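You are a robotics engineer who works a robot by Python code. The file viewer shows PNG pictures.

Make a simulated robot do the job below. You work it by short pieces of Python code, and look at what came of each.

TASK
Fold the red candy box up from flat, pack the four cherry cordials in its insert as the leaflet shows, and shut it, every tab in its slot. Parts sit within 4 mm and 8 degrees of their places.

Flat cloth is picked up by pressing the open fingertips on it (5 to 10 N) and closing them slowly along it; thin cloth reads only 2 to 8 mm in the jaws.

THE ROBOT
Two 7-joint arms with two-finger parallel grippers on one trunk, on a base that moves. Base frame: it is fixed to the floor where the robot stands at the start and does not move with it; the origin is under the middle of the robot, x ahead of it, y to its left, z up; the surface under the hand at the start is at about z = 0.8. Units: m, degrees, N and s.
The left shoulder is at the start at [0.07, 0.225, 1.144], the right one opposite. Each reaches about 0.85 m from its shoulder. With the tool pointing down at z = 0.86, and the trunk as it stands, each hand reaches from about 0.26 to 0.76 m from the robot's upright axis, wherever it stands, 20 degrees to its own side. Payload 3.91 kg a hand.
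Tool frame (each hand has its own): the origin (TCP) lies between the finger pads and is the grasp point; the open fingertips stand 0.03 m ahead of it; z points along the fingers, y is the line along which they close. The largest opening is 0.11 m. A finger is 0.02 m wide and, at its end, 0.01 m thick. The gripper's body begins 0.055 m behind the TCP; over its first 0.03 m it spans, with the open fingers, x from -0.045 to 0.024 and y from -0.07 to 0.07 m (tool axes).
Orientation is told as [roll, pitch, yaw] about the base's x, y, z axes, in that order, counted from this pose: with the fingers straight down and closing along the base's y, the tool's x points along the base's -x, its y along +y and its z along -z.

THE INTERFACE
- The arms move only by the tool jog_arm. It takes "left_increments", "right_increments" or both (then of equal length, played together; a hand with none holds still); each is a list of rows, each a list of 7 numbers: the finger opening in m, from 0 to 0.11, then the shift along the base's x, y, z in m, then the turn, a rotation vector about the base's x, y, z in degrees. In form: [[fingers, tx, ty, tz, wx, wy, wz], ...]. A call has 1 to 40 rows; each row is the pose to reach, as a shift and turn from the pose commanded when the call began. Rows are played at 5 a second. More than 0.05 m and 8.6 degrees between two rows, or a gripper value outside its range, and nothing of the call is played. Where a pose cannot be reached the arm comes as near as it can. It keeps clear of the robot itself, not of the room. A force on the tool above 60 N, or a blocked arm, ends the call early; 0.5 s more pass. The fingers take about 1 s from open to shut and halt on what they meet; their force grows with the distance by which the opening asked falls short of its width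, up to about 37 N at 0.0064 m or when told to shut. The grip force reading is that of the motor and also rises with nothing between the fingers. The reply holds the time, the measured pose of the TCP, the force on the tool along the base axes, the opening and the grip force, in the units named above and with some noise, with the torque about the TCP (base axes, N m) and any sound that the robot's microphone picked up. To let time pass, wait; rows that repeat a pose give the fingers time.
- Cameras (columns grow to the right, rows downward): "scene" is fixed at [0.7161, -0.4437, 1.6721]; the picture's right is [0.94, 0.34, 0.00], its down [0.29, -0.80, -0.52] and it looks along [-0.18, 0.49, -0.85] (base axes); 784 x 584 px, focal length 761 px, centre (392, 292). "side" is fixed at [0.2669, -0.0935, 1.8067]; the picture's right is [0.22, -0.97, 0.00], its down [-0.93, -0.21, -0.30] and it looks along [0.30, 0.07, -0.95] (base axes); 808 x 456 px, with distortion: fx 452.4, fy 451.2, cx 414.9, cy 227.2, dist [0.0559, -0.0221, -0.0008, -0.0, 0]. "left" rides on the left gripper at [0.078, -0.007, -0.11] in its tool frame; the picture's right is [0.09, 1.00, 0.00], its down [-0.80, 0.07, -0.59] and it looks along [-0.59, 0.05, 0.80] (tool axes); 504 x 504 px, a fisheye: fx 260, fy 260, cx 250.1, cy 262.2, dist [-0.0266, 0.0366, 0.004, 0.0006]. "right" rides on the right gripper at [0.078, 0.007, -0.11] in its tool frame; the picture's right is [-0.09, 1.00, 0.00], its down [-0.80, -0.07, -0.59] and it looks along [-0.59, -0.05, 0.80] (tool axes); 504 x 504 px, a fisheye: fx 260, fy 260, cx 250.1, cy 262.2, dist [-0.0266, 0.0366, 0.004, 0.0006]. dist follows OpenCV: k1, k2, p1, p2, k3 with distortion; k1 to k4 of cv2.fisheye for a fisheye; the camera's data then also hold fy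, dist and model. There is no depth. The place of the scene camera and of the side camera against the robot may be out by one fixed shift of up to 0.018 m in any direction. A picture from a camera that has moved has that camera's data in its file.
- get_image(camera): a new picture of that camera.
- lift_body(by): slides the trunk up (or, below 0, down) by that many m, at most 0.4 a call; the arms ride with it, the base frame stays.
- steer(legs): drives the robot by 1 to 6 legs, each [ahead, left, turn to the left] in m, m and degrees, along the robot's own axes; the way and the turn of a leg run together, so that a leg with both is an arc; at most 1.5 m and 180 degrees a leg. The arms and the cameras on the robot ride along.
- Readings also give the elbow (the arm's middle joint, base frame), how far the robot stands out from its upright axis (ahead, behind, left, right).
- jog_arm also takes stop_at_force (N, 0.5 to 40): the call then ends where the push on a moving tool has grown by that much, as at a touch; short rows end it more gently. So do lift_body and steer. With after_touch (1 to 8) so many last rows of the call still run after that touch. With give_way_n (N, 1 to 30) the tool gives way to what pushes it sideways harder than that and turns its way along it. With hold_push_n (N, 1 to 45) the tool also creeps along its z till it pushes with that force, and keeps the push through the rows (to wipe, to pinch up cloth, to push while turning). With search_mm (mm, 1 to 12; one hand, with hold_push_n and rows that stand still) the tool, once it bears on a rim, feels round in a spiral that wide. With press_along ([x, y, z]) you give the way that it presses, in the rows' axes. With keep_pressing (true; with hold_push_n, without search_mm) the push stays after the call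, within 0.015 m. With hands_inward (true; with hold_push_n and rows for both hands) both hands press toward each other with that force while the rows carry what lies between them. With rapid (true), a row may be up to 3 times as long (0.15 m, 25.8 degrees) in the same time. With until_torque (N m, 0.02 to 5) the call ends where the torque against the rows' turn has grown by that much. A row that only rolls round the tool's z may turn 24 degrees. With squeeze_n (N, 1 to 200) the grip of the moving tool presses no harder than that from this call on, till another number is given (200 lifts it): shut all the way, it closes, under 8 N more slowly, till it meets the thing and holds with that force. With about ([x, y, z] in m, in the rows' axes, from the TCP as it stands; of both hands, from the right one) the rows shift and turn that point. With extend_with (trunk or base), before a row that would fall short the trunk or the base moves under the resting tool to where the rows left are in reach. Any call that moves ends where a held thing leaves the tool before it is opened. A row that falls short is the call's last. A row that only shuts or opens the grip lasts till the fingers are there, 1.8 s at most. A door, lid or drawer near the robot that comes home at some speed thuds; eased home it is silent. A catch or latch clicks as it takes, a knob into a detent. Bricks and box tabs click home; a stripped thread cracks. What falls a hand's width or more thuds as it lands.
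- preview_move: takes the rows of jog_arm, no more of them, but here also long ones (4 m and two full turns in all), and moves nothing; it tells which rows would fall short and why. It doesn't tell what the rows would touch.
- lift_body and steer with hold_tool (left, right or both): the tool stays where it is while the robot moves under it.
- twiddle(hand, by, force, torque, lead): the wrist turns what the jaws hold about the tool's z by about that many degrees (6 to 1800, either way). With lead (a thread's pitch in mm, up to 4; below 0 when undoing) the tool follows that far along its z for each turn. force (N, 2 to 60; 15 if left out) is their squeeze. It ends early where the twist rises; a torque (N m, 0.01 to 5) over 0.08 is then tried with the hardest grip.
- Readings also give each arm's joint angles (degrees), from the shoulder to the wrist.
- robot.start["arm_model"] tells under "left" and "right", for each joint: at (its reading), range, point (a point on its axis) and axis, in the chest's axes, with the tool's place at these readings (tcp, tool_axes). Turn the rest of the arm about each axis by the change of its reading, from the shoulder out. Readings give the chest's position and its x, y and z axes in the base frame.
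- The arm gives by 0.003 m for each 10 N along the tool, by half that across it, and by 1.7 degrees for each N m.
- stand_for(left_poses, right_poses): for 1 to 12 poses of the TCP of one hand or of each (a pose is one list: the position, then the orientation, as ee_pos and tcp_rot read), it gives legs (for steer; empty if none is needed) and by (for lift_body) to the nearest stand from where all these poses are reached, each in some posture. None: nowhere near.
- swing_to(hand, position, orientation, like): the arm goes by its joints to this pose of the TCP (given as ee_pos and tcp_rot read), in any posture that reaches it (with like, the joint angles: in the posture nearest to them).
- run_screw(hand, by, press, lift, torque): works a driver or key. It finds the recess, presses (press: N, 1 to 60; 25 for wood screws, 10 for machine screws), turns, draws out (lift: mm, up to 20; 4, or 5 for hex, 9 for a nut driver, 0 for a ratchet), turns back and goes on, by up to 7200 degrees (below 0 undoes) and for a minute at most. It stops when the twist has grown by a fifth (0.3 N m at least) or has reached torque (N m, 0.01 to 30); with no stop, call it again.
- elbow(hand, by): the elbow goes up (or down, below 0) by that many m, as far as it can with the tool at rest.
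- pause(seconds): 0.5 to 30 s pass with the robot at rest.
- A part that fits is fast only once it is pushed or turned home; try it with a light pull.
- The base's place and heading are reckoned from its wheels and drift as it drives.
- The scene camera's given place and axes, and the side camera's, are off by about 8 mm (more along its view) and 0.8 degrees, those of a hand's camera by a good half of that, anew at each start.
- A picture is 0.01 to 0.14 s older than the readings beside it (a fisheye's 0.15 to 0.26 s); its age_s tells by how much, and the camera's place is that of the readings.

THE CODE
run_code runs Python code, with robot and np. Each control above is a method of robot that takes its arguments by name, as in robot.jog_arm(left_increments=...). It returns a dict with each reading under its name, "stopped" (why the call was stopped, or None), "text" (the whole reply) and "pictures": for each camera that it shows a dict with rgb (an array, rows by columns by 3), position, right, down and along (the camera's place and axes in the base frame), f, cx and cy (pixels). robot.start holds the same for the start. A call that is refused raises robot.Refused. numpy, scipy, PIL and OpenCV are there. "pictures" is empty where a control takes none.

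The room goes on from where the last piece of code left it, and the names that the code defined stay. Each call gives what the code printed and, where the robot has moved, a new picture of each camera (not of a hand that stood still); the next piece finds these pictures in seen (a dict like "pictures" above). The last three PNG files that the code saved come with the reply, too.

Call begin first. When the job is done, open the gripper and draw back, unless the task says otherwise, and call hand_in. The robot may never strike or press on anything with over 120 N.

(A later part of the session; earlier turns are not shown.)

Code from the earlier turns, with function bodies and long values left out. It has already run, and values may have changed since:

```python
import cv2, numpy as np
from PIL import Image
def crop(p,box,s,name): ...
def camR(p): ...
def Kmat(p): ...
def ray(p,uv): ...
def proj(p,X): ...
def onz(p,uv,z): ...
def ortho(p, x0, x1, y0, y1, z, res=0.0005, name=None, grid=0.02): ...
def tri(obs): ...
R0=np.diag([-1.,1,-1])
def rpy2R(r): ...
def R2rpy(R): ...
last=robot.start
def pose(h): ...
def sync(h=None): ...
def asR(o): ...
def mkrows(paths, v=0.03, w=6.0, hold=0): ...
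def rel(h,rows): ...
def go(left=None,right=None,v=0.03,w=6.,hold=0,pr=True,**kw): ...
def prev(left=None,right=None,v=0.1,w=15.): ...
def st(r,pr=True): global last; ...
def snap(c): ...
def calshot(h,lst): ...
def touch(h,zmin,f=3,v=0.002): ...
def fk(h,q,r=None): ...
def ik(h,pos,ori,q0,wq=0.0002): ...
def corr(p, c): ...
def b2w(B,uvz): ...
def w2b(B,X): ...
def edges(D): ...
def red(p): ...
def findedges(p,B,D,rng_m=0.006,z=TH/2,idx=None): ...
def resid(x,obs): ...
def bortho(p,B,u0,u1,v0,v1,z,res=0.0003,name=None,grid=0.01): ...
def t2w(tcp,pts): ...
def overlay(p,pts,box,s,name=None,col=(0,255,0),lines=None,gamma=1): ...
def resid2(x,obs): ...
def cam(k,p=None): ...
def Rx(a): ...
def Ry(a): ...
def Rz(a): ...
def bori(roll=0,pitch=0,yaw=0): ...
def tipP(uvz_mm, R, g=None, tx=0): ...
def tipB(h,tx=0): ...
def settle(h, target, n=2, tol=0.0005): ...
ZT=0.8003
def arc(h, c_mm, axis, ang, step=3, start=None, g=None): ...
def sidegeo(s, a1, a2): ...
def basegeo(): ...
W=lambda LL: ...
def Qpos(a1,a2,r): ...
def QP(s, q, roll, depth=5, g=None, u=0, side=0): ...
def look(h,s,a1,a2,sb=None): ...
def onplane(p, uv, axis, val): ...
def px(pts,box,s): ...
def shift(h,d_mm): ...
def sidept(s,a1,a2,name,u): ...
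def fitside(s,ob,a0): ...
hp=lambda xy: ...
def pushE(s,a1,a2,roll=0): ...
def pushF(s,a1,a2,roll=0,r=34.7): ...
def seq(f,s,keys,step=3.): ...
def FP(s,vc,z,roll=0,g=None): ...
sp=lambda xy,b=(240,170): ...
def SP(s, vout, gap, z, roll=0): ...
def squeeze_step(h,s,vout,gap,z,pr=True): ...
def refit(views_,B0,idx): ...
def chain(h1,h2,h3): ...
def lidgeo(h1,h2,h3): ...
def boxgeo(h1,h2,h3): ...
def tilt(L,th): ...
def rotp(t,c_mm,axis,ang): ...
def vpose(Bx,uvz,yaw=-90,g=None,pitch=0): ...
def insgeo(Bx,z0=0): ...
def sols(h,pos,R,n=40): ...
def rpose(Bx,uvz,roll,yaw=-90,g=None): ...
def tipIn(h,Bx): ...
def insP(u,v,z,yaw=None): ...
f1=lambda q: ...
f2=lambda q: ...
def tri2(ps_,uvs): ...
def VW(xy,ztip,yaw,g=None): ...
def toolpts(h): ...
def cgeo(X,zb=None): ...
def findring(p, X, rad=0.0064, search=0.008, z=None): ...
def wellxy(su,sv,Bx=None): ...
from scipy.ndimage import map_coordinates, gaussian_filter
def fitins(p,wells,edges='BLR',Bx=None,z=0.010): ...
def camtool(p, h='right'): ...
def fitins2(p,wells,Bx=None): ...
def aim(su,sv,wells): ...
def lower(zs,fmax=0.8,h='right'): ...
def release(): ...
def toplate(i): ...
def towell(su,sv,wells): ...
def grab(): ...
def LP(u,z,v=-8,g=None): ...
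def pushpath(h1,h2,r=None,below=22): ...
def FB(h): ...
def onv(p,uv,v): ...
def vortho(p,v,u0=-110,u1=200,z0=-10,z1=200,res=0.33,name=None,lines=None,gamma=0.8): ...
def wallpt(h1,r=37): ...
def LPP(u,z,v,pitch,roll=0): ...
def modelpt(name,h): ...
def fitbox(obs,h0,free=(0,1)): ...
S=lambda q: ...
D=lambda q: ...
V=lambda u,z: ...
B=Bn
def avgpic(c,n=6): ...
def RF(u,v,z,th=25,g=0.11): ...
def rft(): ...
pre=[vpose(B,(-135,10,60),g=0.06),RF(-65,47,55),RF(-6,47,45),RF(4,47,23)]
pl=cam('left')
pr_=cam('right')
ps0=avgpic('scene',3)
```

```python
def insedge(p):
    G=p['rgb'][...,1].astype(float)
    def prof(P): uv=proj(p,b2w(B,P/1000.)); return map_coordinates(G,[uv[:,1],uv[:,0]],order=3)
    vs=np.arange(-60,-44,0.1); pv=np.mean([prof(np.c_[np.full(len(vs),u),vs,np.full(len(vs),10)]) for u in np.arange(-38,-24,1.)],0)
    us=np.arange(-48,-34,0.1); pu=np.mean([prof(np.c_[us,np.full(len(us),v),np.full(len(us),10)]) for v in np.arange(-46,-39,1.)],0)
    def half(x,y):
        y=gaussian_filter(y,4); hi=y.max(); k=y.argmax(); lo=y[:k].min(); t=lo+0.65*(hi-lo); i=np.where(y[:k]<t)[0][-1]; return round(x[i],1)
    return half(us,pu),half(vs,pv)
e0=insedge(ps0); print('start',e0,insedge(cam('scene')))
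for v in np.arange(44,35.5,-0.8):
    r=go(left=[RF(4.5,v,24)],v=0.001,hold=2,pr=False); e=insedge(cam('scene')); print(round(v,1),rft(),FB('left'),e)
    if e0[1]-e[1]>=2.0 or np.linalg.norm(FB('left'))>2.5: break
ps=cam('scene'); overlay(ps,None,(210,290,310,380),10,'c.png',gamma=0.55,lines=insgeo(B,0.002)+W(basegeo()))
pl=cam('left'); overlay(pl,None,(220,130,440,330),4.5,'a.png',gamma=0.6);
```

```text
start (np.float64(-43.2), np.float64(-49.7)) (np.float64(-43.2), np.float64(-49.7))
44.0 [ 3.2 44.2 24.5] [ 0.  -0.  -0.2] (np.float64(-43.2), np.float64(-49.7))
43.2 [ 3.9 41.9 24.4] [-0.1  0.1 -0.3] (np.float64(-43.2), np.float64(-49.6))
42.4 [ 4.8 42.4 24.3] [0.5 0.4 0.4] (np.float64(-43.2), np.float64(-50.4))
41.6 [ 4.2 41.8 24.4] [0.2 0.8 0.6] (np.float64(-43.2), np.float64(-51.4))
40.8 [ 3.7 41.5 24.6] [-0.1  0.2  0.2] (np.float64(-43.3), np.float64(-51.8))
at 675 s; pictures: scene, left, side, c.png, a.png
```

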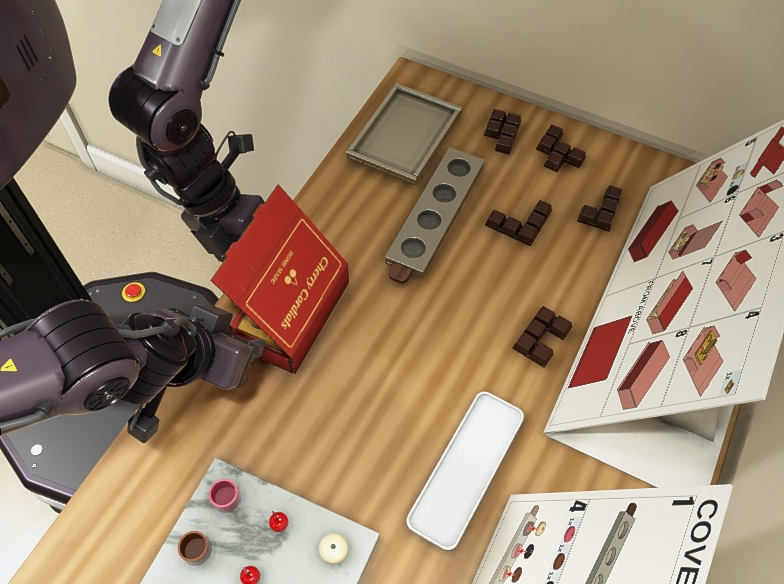

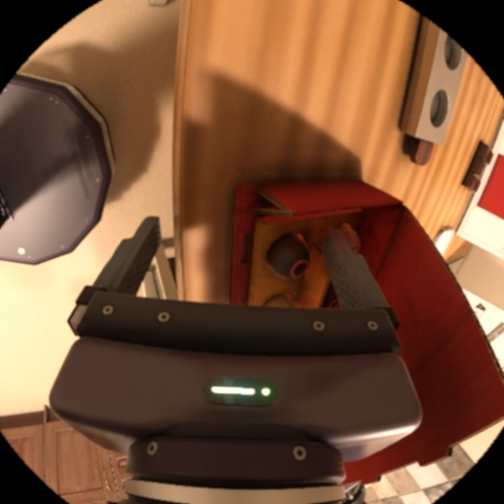

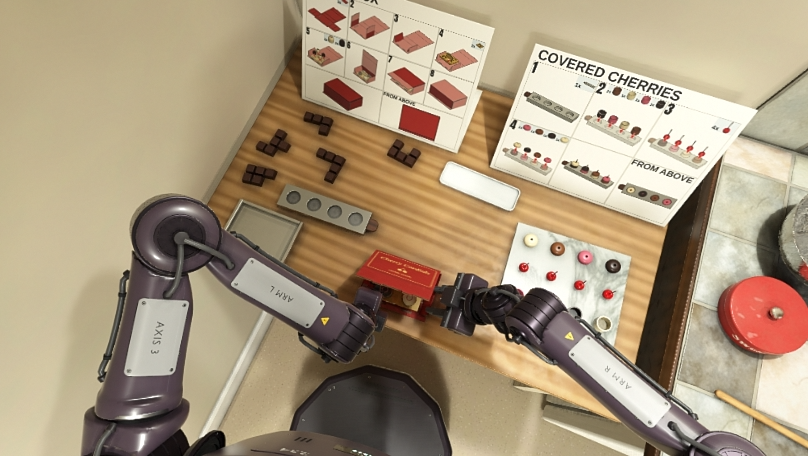

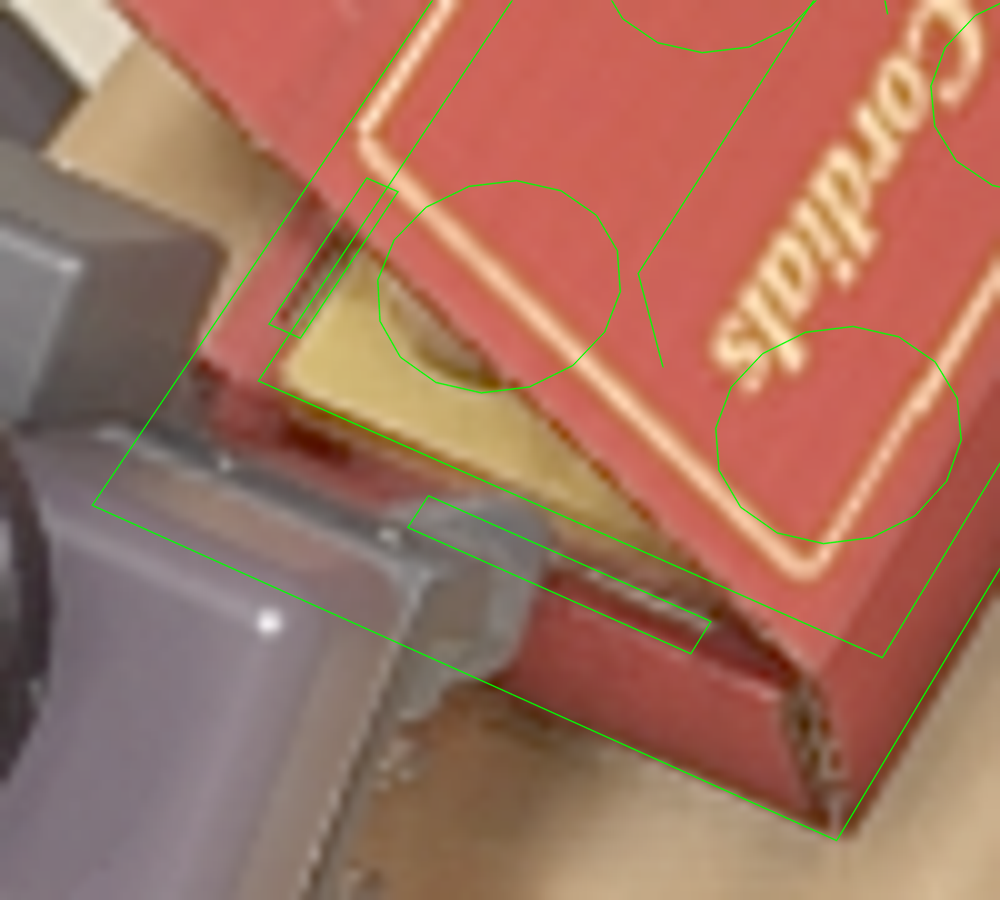

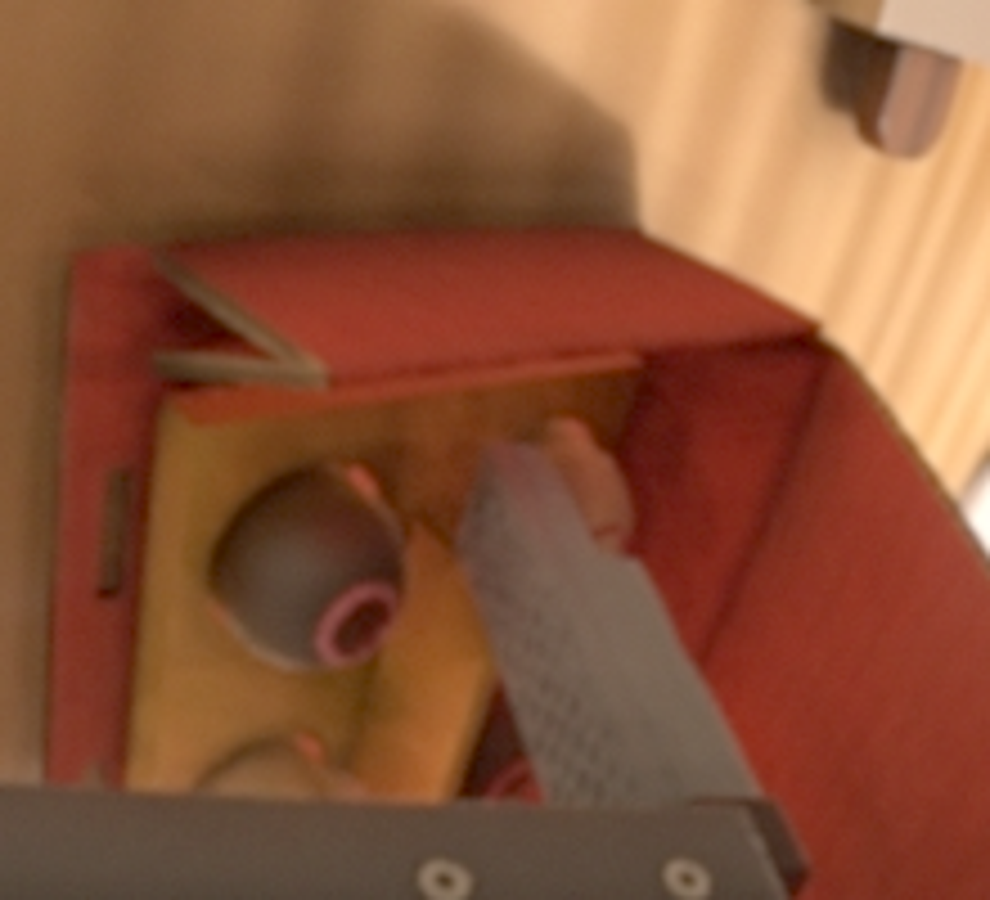

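```python
r=go(left=[RF(4.5,40.2,24)],v=0.001,hold=2,pr=False); print(rft(),insedge(cam('scene')))
r=go(left=[RF(4,46,24),RF(-6,47,45)],v=0.003,pr=False)
r=go(left=[RF(-65,47,55)],v=0.008,pr=False)
r=go(left=[vpose(B,(-135,10,60),g=0.05),vpose(B,(-128,-35,20),g=0.002)],v=0.012,w=4,hold=3)
print(insedge(cam('scene')))
pl=avgpic('left',3); pg=dict(pl); pg['rgb']=(255*(pl['rgb']/255.)**0.6).astype(np.uint8)
bortho(pg,B,-0.065,0.0,-0.085,0.085,0.002,0.00012,'a.png',grid=0.005)
overlay(pl,None,(300,70,490,320),4,'b.png',gamma=0.6)
for su,sv in[(-1,1),(-1,-1),(1,1),(1,-1)]:
    X,s=findring(pl,wellxy(su,sv),z=ZT+0.0318,search=0.008); print(np.round(w2b(B,X)[0]*1000,1),s)
```

```text
[ 5.1 40.3 23.6] (np.float64(-43.2), np.float64(-53.0))
L [ 0.3021 -0.0392  0.8504] [ -0.1  -0.3 -96.4] F [-0.5 -0.5 -0. ] T [-0.02  0.01  0.  ] w 0.0 g 26.9 q [ 110    0 -115  116  -59    7  107] el [0.35 0.21 1.26]
R [ 0.4111 -0.1094  0.8692] [  0.1 -35.   83.2] F [-0.3 -0.5  4.3] T [0.06 0.05 0.03] w 0.0356 g 0.1 q [  97   62 -114  121  -41    9   65] el [ 0.23 -0.48  1.17]
t 682.9 stopped None ["left joints allow a turn about the tool's z of: [170.0, -70.0]"]
(np.float64(-43.2), np.float64(-52.8))
[-22.7  28.   31.8] 0.7375715374946594
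[-21.6 -28.5  31.8] 0.5900445580482483
[27.2 28.7 31.8] 0.3815896809101105
[ 28.9 -26.1  31.8] 0.551845908164978
at 684 s; pictures: scene, left, side, a.png, b.png
```

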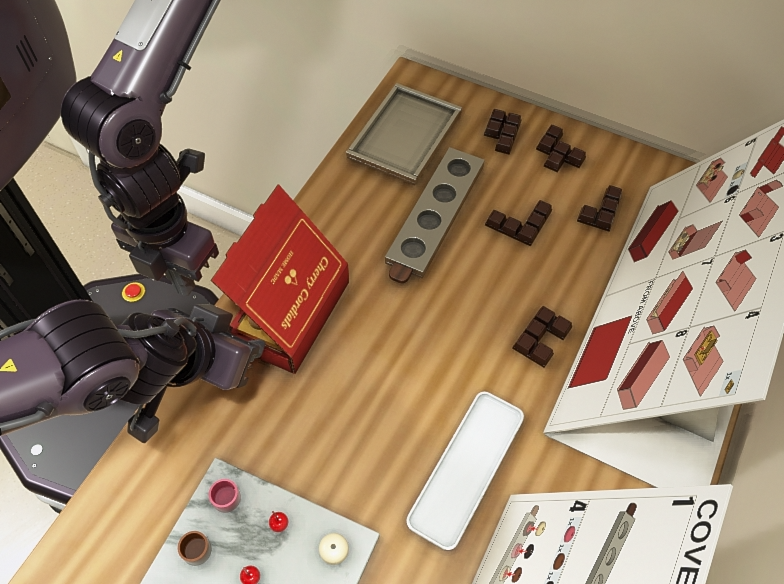

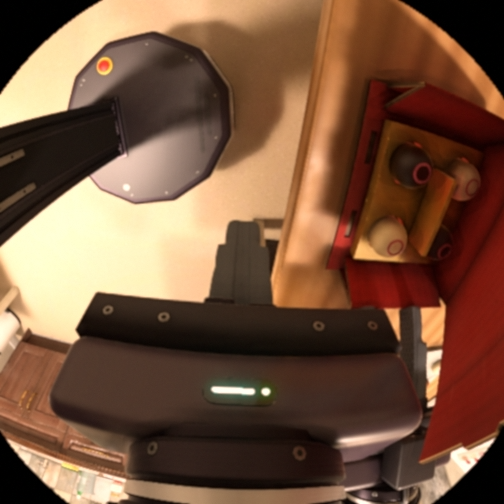

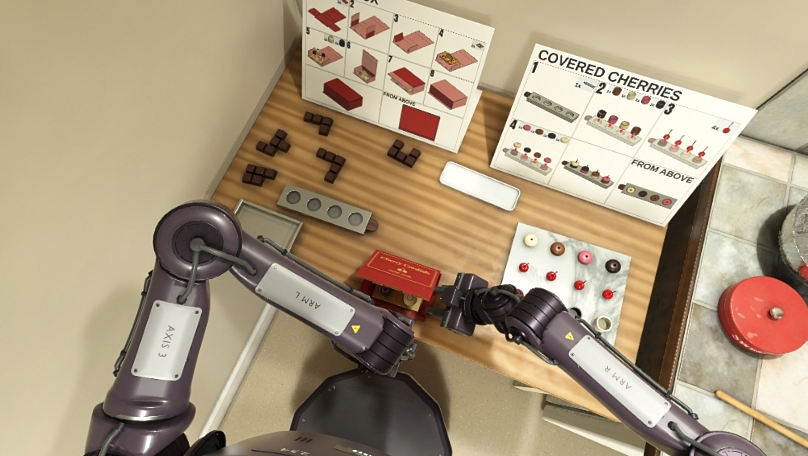

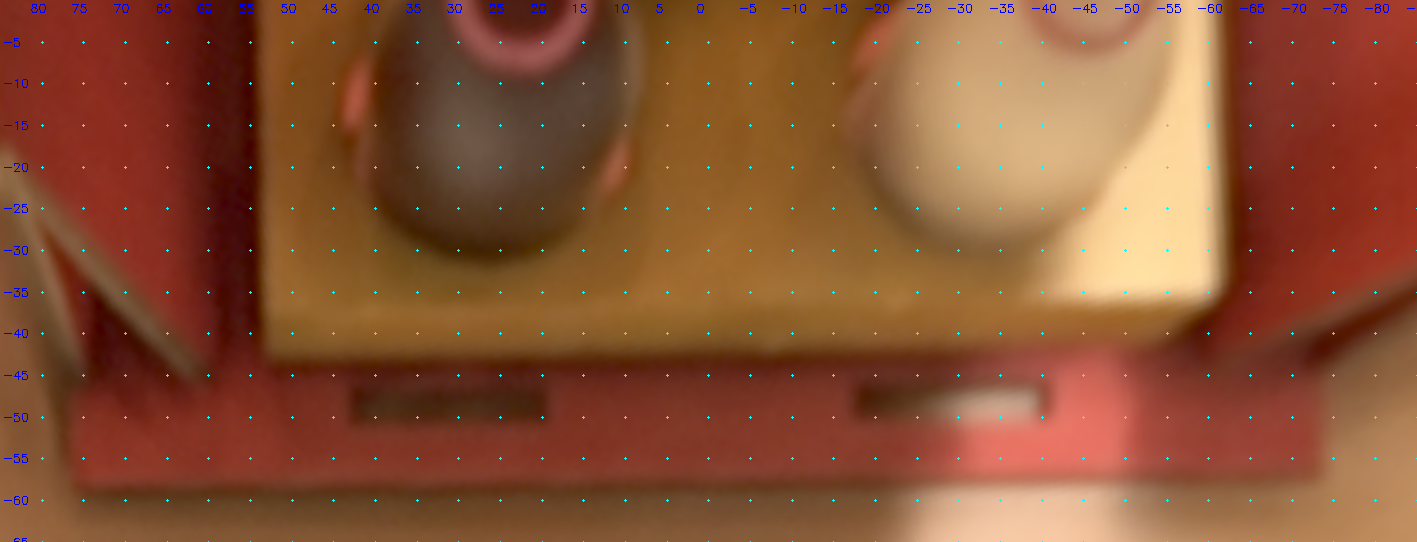

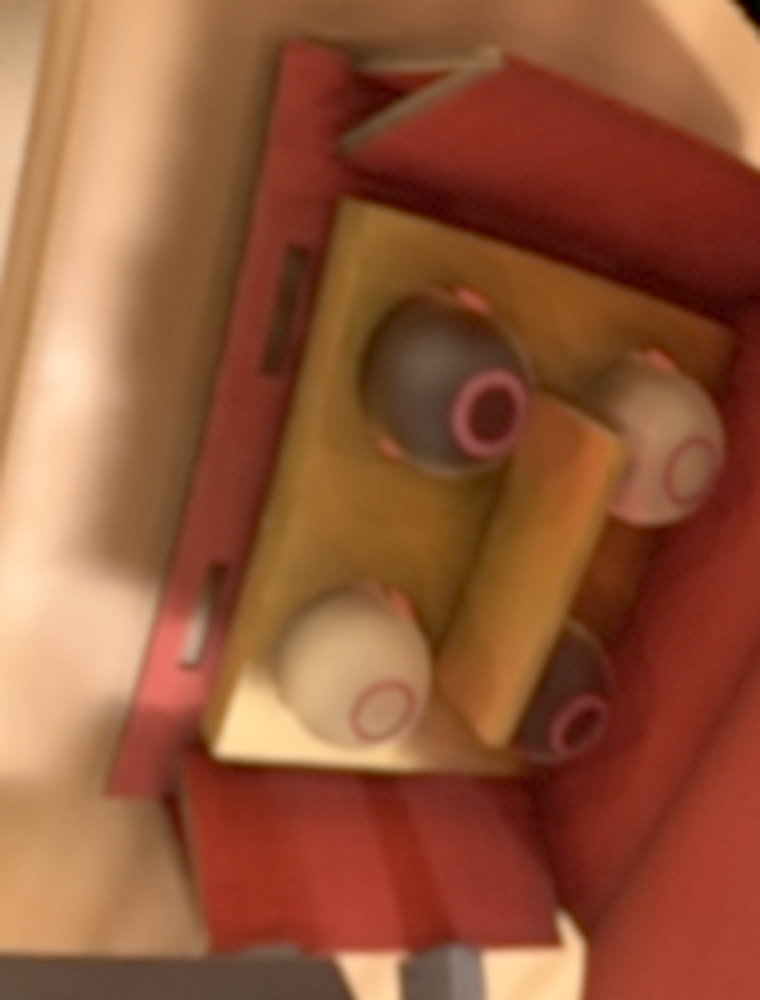

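```python
def lidpt(hd,r=84):
    a=np.radians(hd); return 49.5+r*np.cos(a)+np.sin(a),45.5+r*np.sin(a)-np.cos(a)
def LV(u,z,v=5,g=None,pitch=0): return vpose(B,(u,v,z),yaw=-90,g=g,pitch=pitch)
def Llid(hd,r=84,v=5):
    u,z=lidpt(hd,r); return LV(u+8.5,z-0.8,v)
r=go(right=[shift('right',(0,0,-0.7))],hold=1,pr=False)
r=go(left=[LV(-128,200,-20),LV(30,200),LV(28,125)],v=0.02,pr=False)
for hd in(124,128,132,136,140,144,148,152):
    r=go(left=[Llid(hd)],v=0.003,hold=1,pr=False); print(hd,tipB('left'),FB('left'),FB('right'),np.round(r['left_elbow'][1],2))
ps=cam('scene'); pr_=cam('right'); pl=cam('left')
overlay(ps,None,(150,150,420,400),3.6,'a.png',lines=boxgeo(90,62,0)); overlay(pl,None,(50,80,450,330),2.5,'b.png',lines=boxgeo(90,62,0));
```

```text
124 [ 11.7   4.2 115. ] [ 0.2 -0.5 -0.5] [ 0.1 -0.5  6.9] 0.24
128 [  5.9   5.  112.2] [-0.4 -0.4  0.1] [0.4 0.  6.8] 0.24
132 [  2.1   5.6 108.6] [ 0.9  0.3 -0.2] [0.9 0.  6.8] 0.25
136 [ -0.7   4.9 106.1] [0.6 0.6 0.8] [ 0.2 -0.8  6.9] 0.25
140 [-6.7  5.  99.9] [-0.5  1.1 -0.2] [-0.3 -1.4  6.3] 0.25
144 [-8.7  5.8 94.9] [-0.2 -0.5  1.4] [-0.2 -2.1  6.7] 0.25
148 [-13.7   5.7  91.5] [0.1 1.  0.3] [ 0.1 -1.1  6.2] 0.25
152 [-15.5   5.   86.7] [-0.3  0.7  2.2] [ 0.2 -1.   5.8] 0.25
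at 696 s; pictures: scene, left, side, a.png, b.png
```

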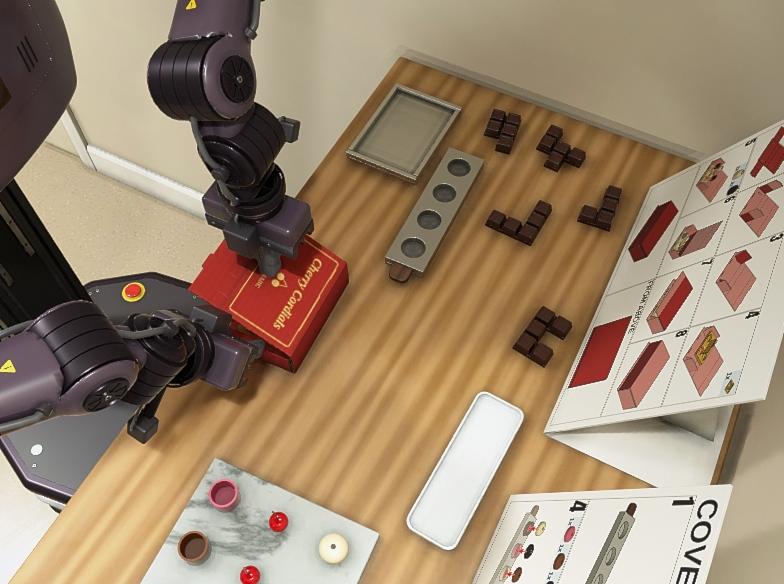

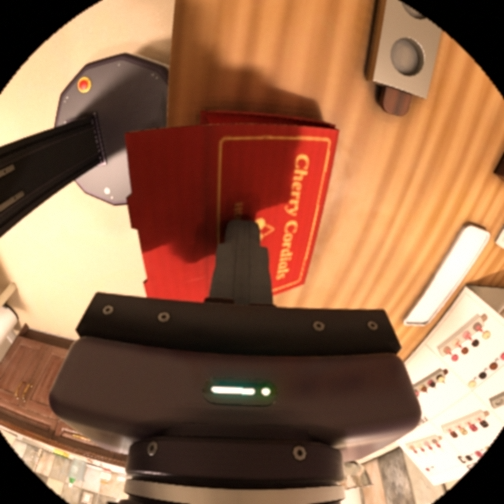

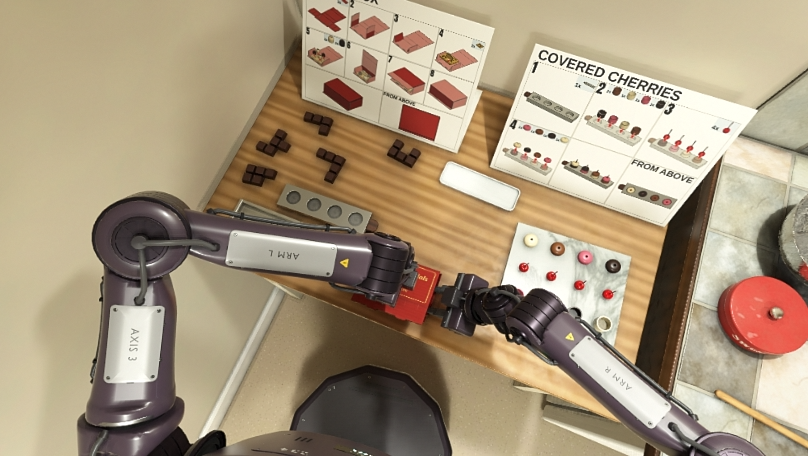

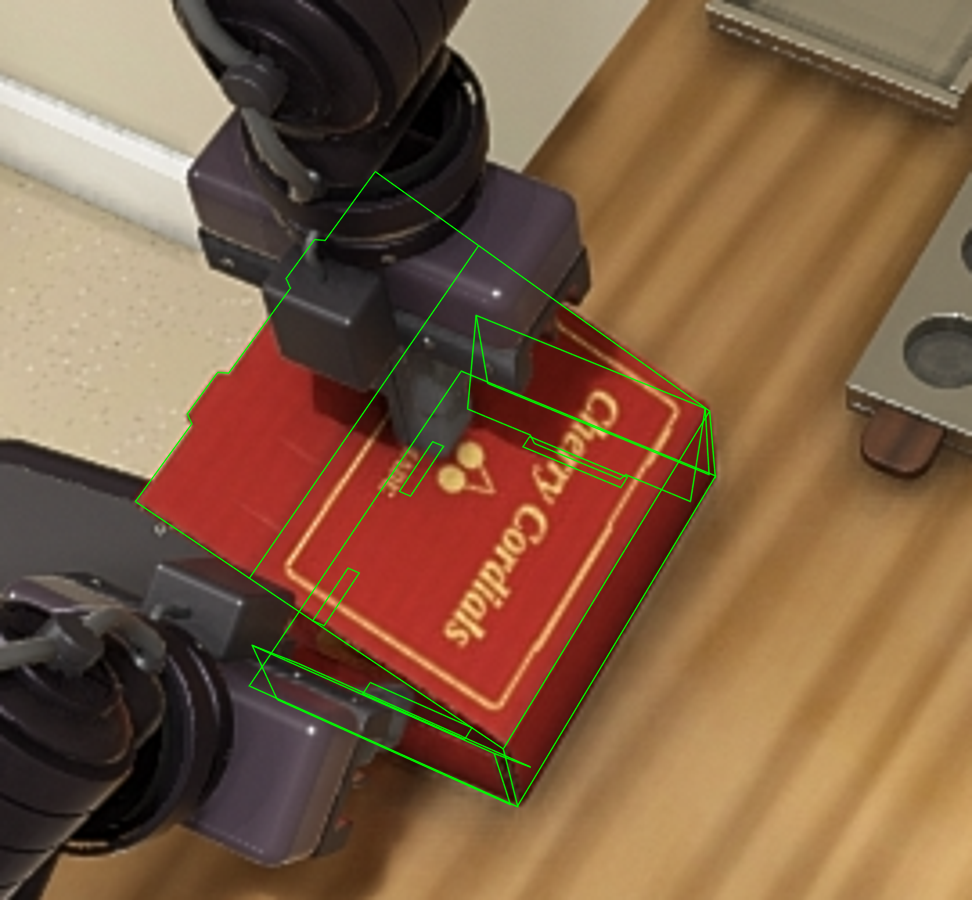

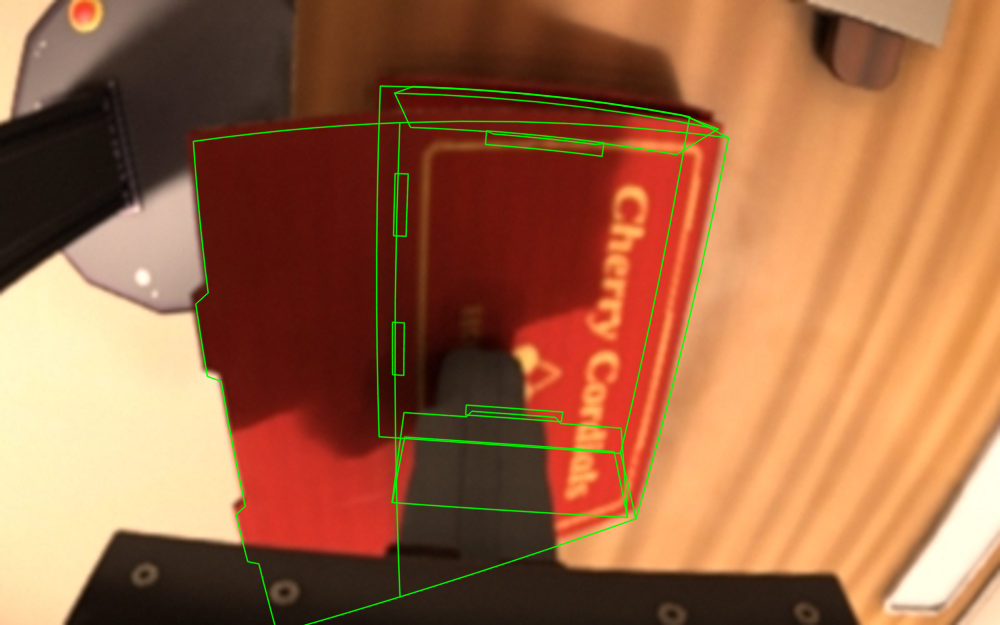

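```python
r=go(right=[QP(-1,[77,46.5],-35,0,u=-14),QP(-1,[100,50],-35,0,u=-14),QP(-1,[115,62],-35,0,u=-14)],v=0.004,hold=1,pr=False); print(FB('right'),FB('left'))
for hd in(157,162,167,171,174,176,177.5,179,180,181,182):
    r=go(left=[Llid(hd)],v=0.003,hold=2,pr=False); f=FB('left'); print(hd,tipB('left'),f)
    if f[2]>3.5: break
ps=cam('scene'); pr_=cam('right'); pl=cam('left')
overlay(ps,None,(150,150,420,400),3.6,'a.png',lines=boxgeo(90,90,0)); vortho(pr_,-73.7,-110,70,-10,80,0.18,name='b.png',lines=[chain(90,90,0)]);
```

```text
[-0.2 -0.8 -0.5] [ 0.3 -0.1 -0.2]
157 [-19.4   5.6  80.2] [-0.2 -0.6  1.2]
162 [-21.1   4.2  73. ] [0.8 0.1 1.1]
167 [-23.2   5.8  65.7] [-0.4  1.1  0.8]
171 [-23.6   4.4  61. ] [-0.3  0.4  1.4]
174 [-25.    4.5  55.7] [0.1 0.5 1. ]
176 [-26.6   5.4  51.3] [0.  0.3 0.8]
177.5 [-26.4   4.6  49.8] [ 0.  -0.4  0.9]
179 [-26.5   6.5  47.8] [-0.6 -0.2  1. ]
180 [-26.3   5.   46.7] [0.2 0.5 1. ]
181 [-26.3   4.9  45.5] [0.1 0.5 1.6]
182 [-26.3   5.   45.1] [0.2 1.2 6.2]
at 708 s; pictures: scene, right, left, side, a.png, b.png
```

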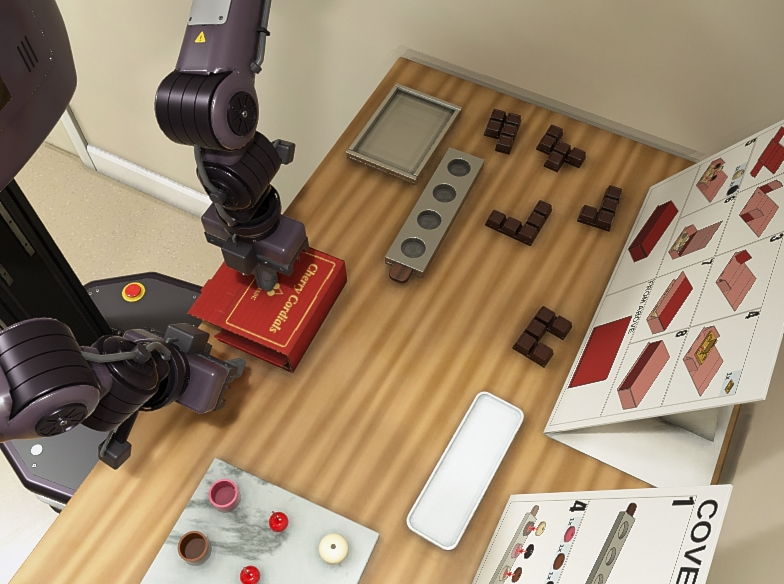

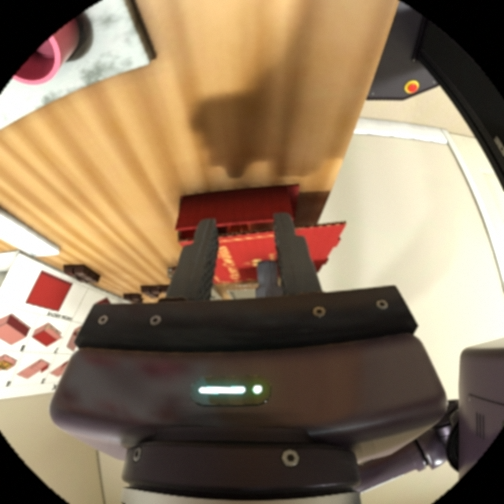

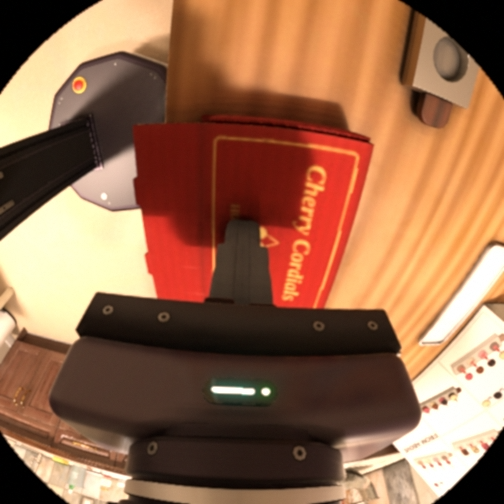

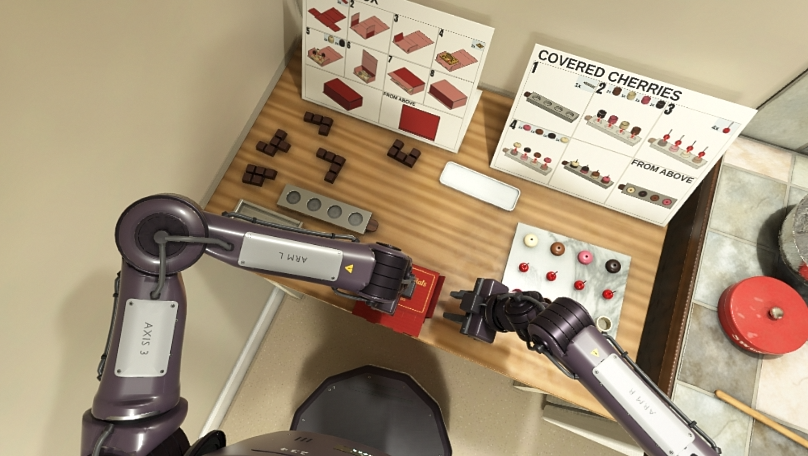

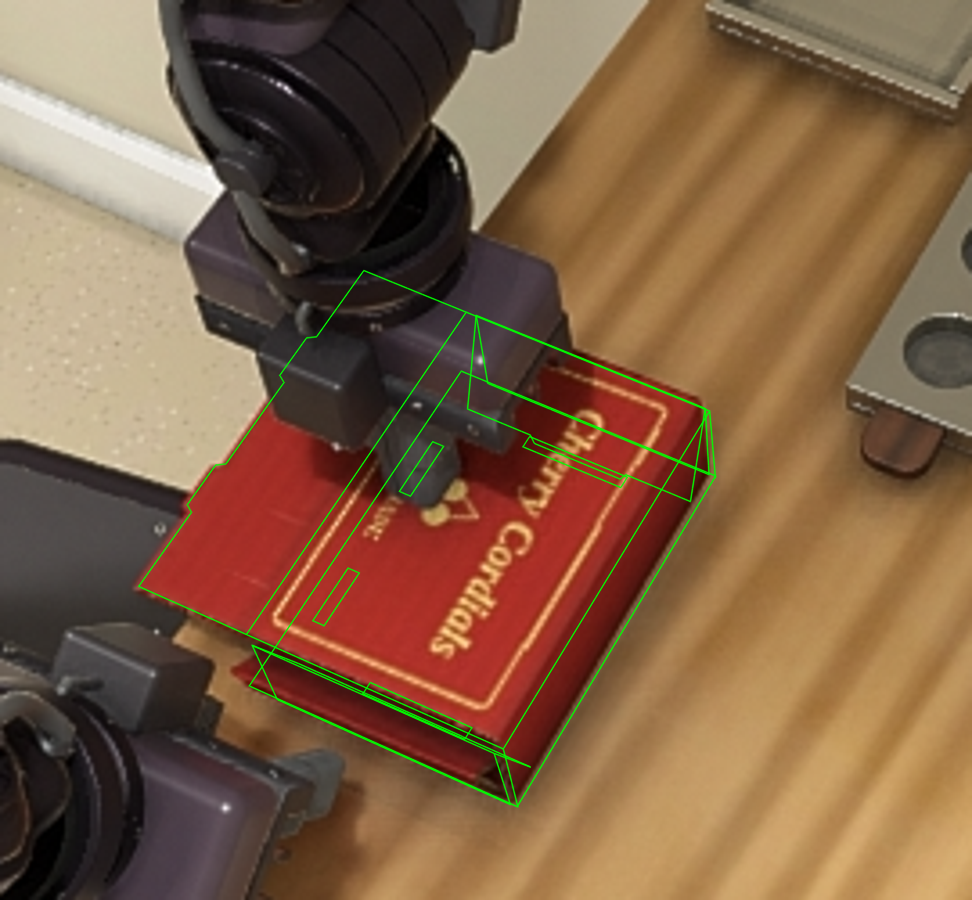

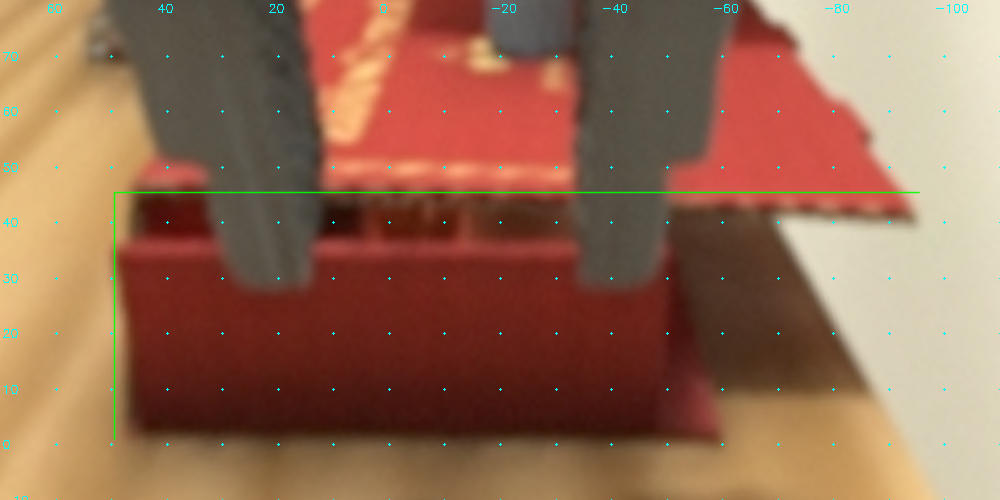

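```python
pd=cam('side')
overlay(ps,None,(195,290,325,385),8,'a.png',gamma=0.55)
overlay(pd,None,(385,255,465,335),11,'b.png',gamma=0.6,lines=boxgeo(90,90,0))
overlay(pr_,None,(160,165,360,290),5,'c.png',gamma=0.6,lines=boxgeo(90,90,0));
print(last['text'][-400:])
```

```text
69.4, -112.9, 123.1, -46.2, 12.8, 61.4]
right_elbow: [0.1933, -0.4986, 1.1769]
left joints allow a turn about the tool's z of: [200.0, -90.0]
trunk travel left (down, up): [-0.659, 0.281]
robot x, y, heading: [-0.0033, -0.0021, 0.1]
stands out: [0.469, 0.265, 0.311, 0.574]
chest position: [0.0028, -0.0009, 1.1624]
chest axes: [[1.0, 0.0015, -0.0034], [-0.0015, 1.0, 0.0012], [0.0034, -0.0012, 1.0]]
at 708 s; pictures: a.png, b.png, c.png
```

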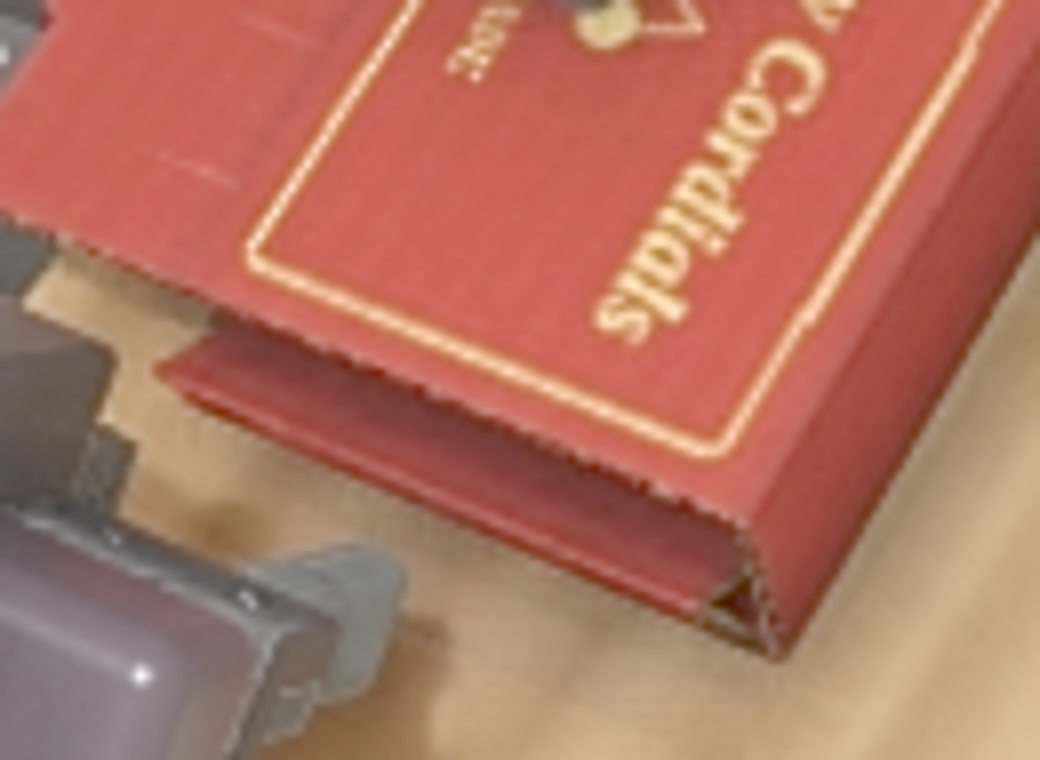

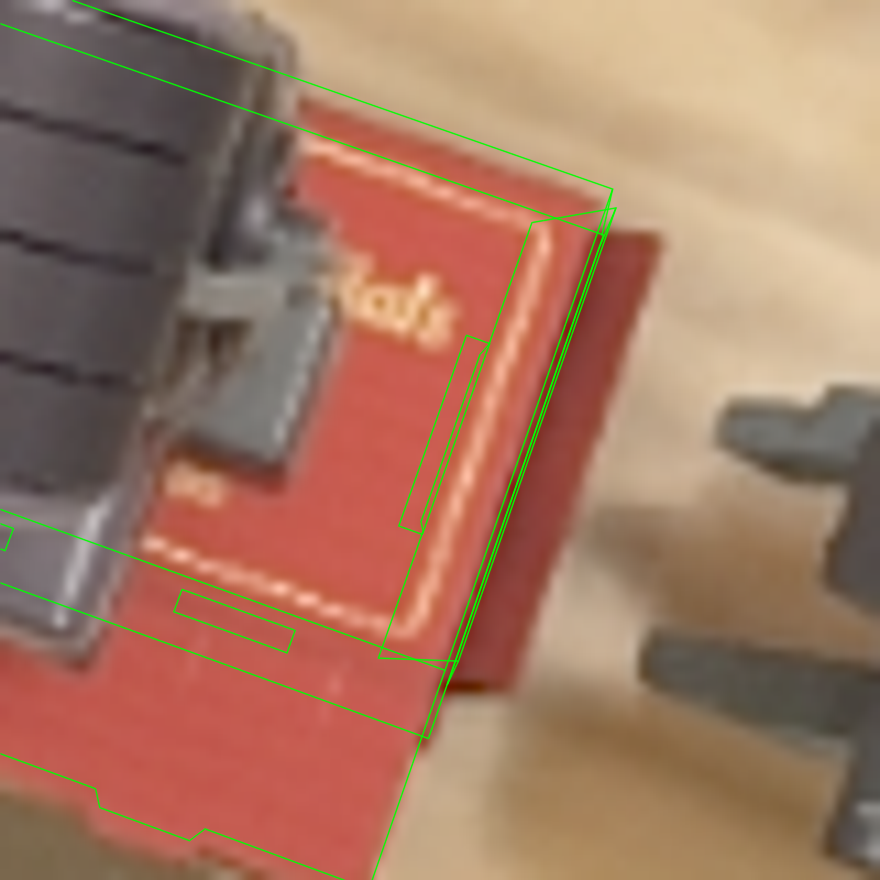

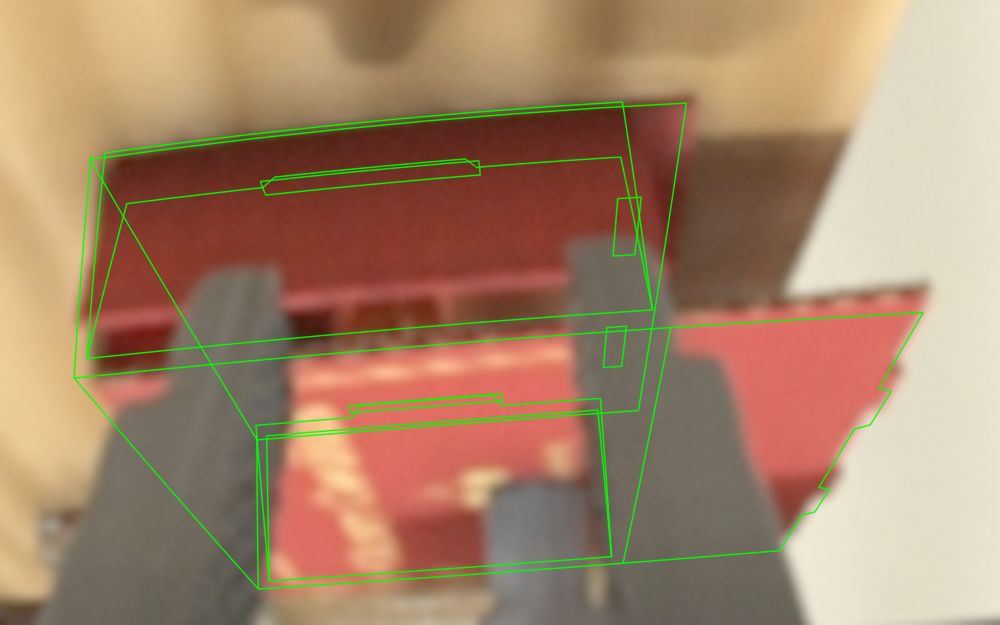

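```python
overlay(pl,None,(170,90,400,170),4.5,'c.png',gamma=0.6,lines=boxgeo(90,90,0))
def sounds(r): return [l for l in r['text'].split('\n') if any(k in l.lower() for k in('sound','click','thud','crack','pop','hear'))]
for hd in(180,176,170,160,150):
    r=go(left=[Llid(hd)],v=0.003,hold=1,pr=False); print(hd,tipB('left'),FB('left'),sounds(r))
r=go(left=[LV(-10,130)],v=0.01,hold=2,pr=False)
ps=cam('scene'); pl=cam('left'); pr_=cam('right')
def uortho(p,u,v0,v1,z0=-10,z1=60,res=0.1,name=None,lines=None,gamma=0.6):
    vs=np.arange(v1,v0,-res); zs=np.arange(z1,z0,-res); V_,Z=np.meshgrid(vs,zs)
    uv=proj(p,b2w(B,np.c_[np.full(V_.size,u),V_.ravel(),Z.ravel()]/1000)).astype(np.float32)
    im=cv2.remap((255*(p['rgb']/255.)**gamma).astype(np.uint8),uv[:,0].reshape(V_.shape),uv[:,1].reshape(V_.shape),cv2.INTER_CUBIC)
    f=lambda q:(int(round((v1-q[0])/res)),int(round((z1-q[1])/res)))
    for a in np.arange(np.ceil(v0/10)*10,v1,10):
        cv2.putText(im,'%d'%a,(f((a,0))[0]-10,12),0,0.4,(0,255,255),1)
        for b in np.arange(np.ceil(z0/10)*10,z1,10): cv2.circle(im,f((a,b)),1,(0,255,255),-1)
    for b in np.arange(np.ceil(z0/10)*10,z1,10): cv2.putText(im,'%d'%b,(2,f((0,b))[1]+4),0,0.4,(0,255,255),1)
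    for L in lines or []: cv2.polylines(im,[np.array([f(q) for q in L],np.int32)],False,(0,255,0),1,cv2.LINE_AA)
    if name: Image.fromarray(im).save(name)
    return im
overlay(ps,None,(195,290,325,385),8,'a.png',gamma=0.55)
overlay(pl,None,(130,80,400,300),4,'b.png',gamma=0.6,lines=W(sidegeo(1,88,160)+basegeo()));
```

```text
180 [-26.6   3.6  46.2] [-0.2  1.3  0.6] []
176 [-24.6   3.7  52.5] [-1.   0.2  0.6] []
170 [-24.    4.8  60.5] [-0.3  0.3 -0.5] []
160 [-19.9   4.8  75.1] [ 0.3  0.  -0.1] []
150 [-15.2   4.4  87.4] [ 0.1  0.6 -0.1] []
at 715 s; pictures: scene, left, side, c.png, a.png, b.png
```

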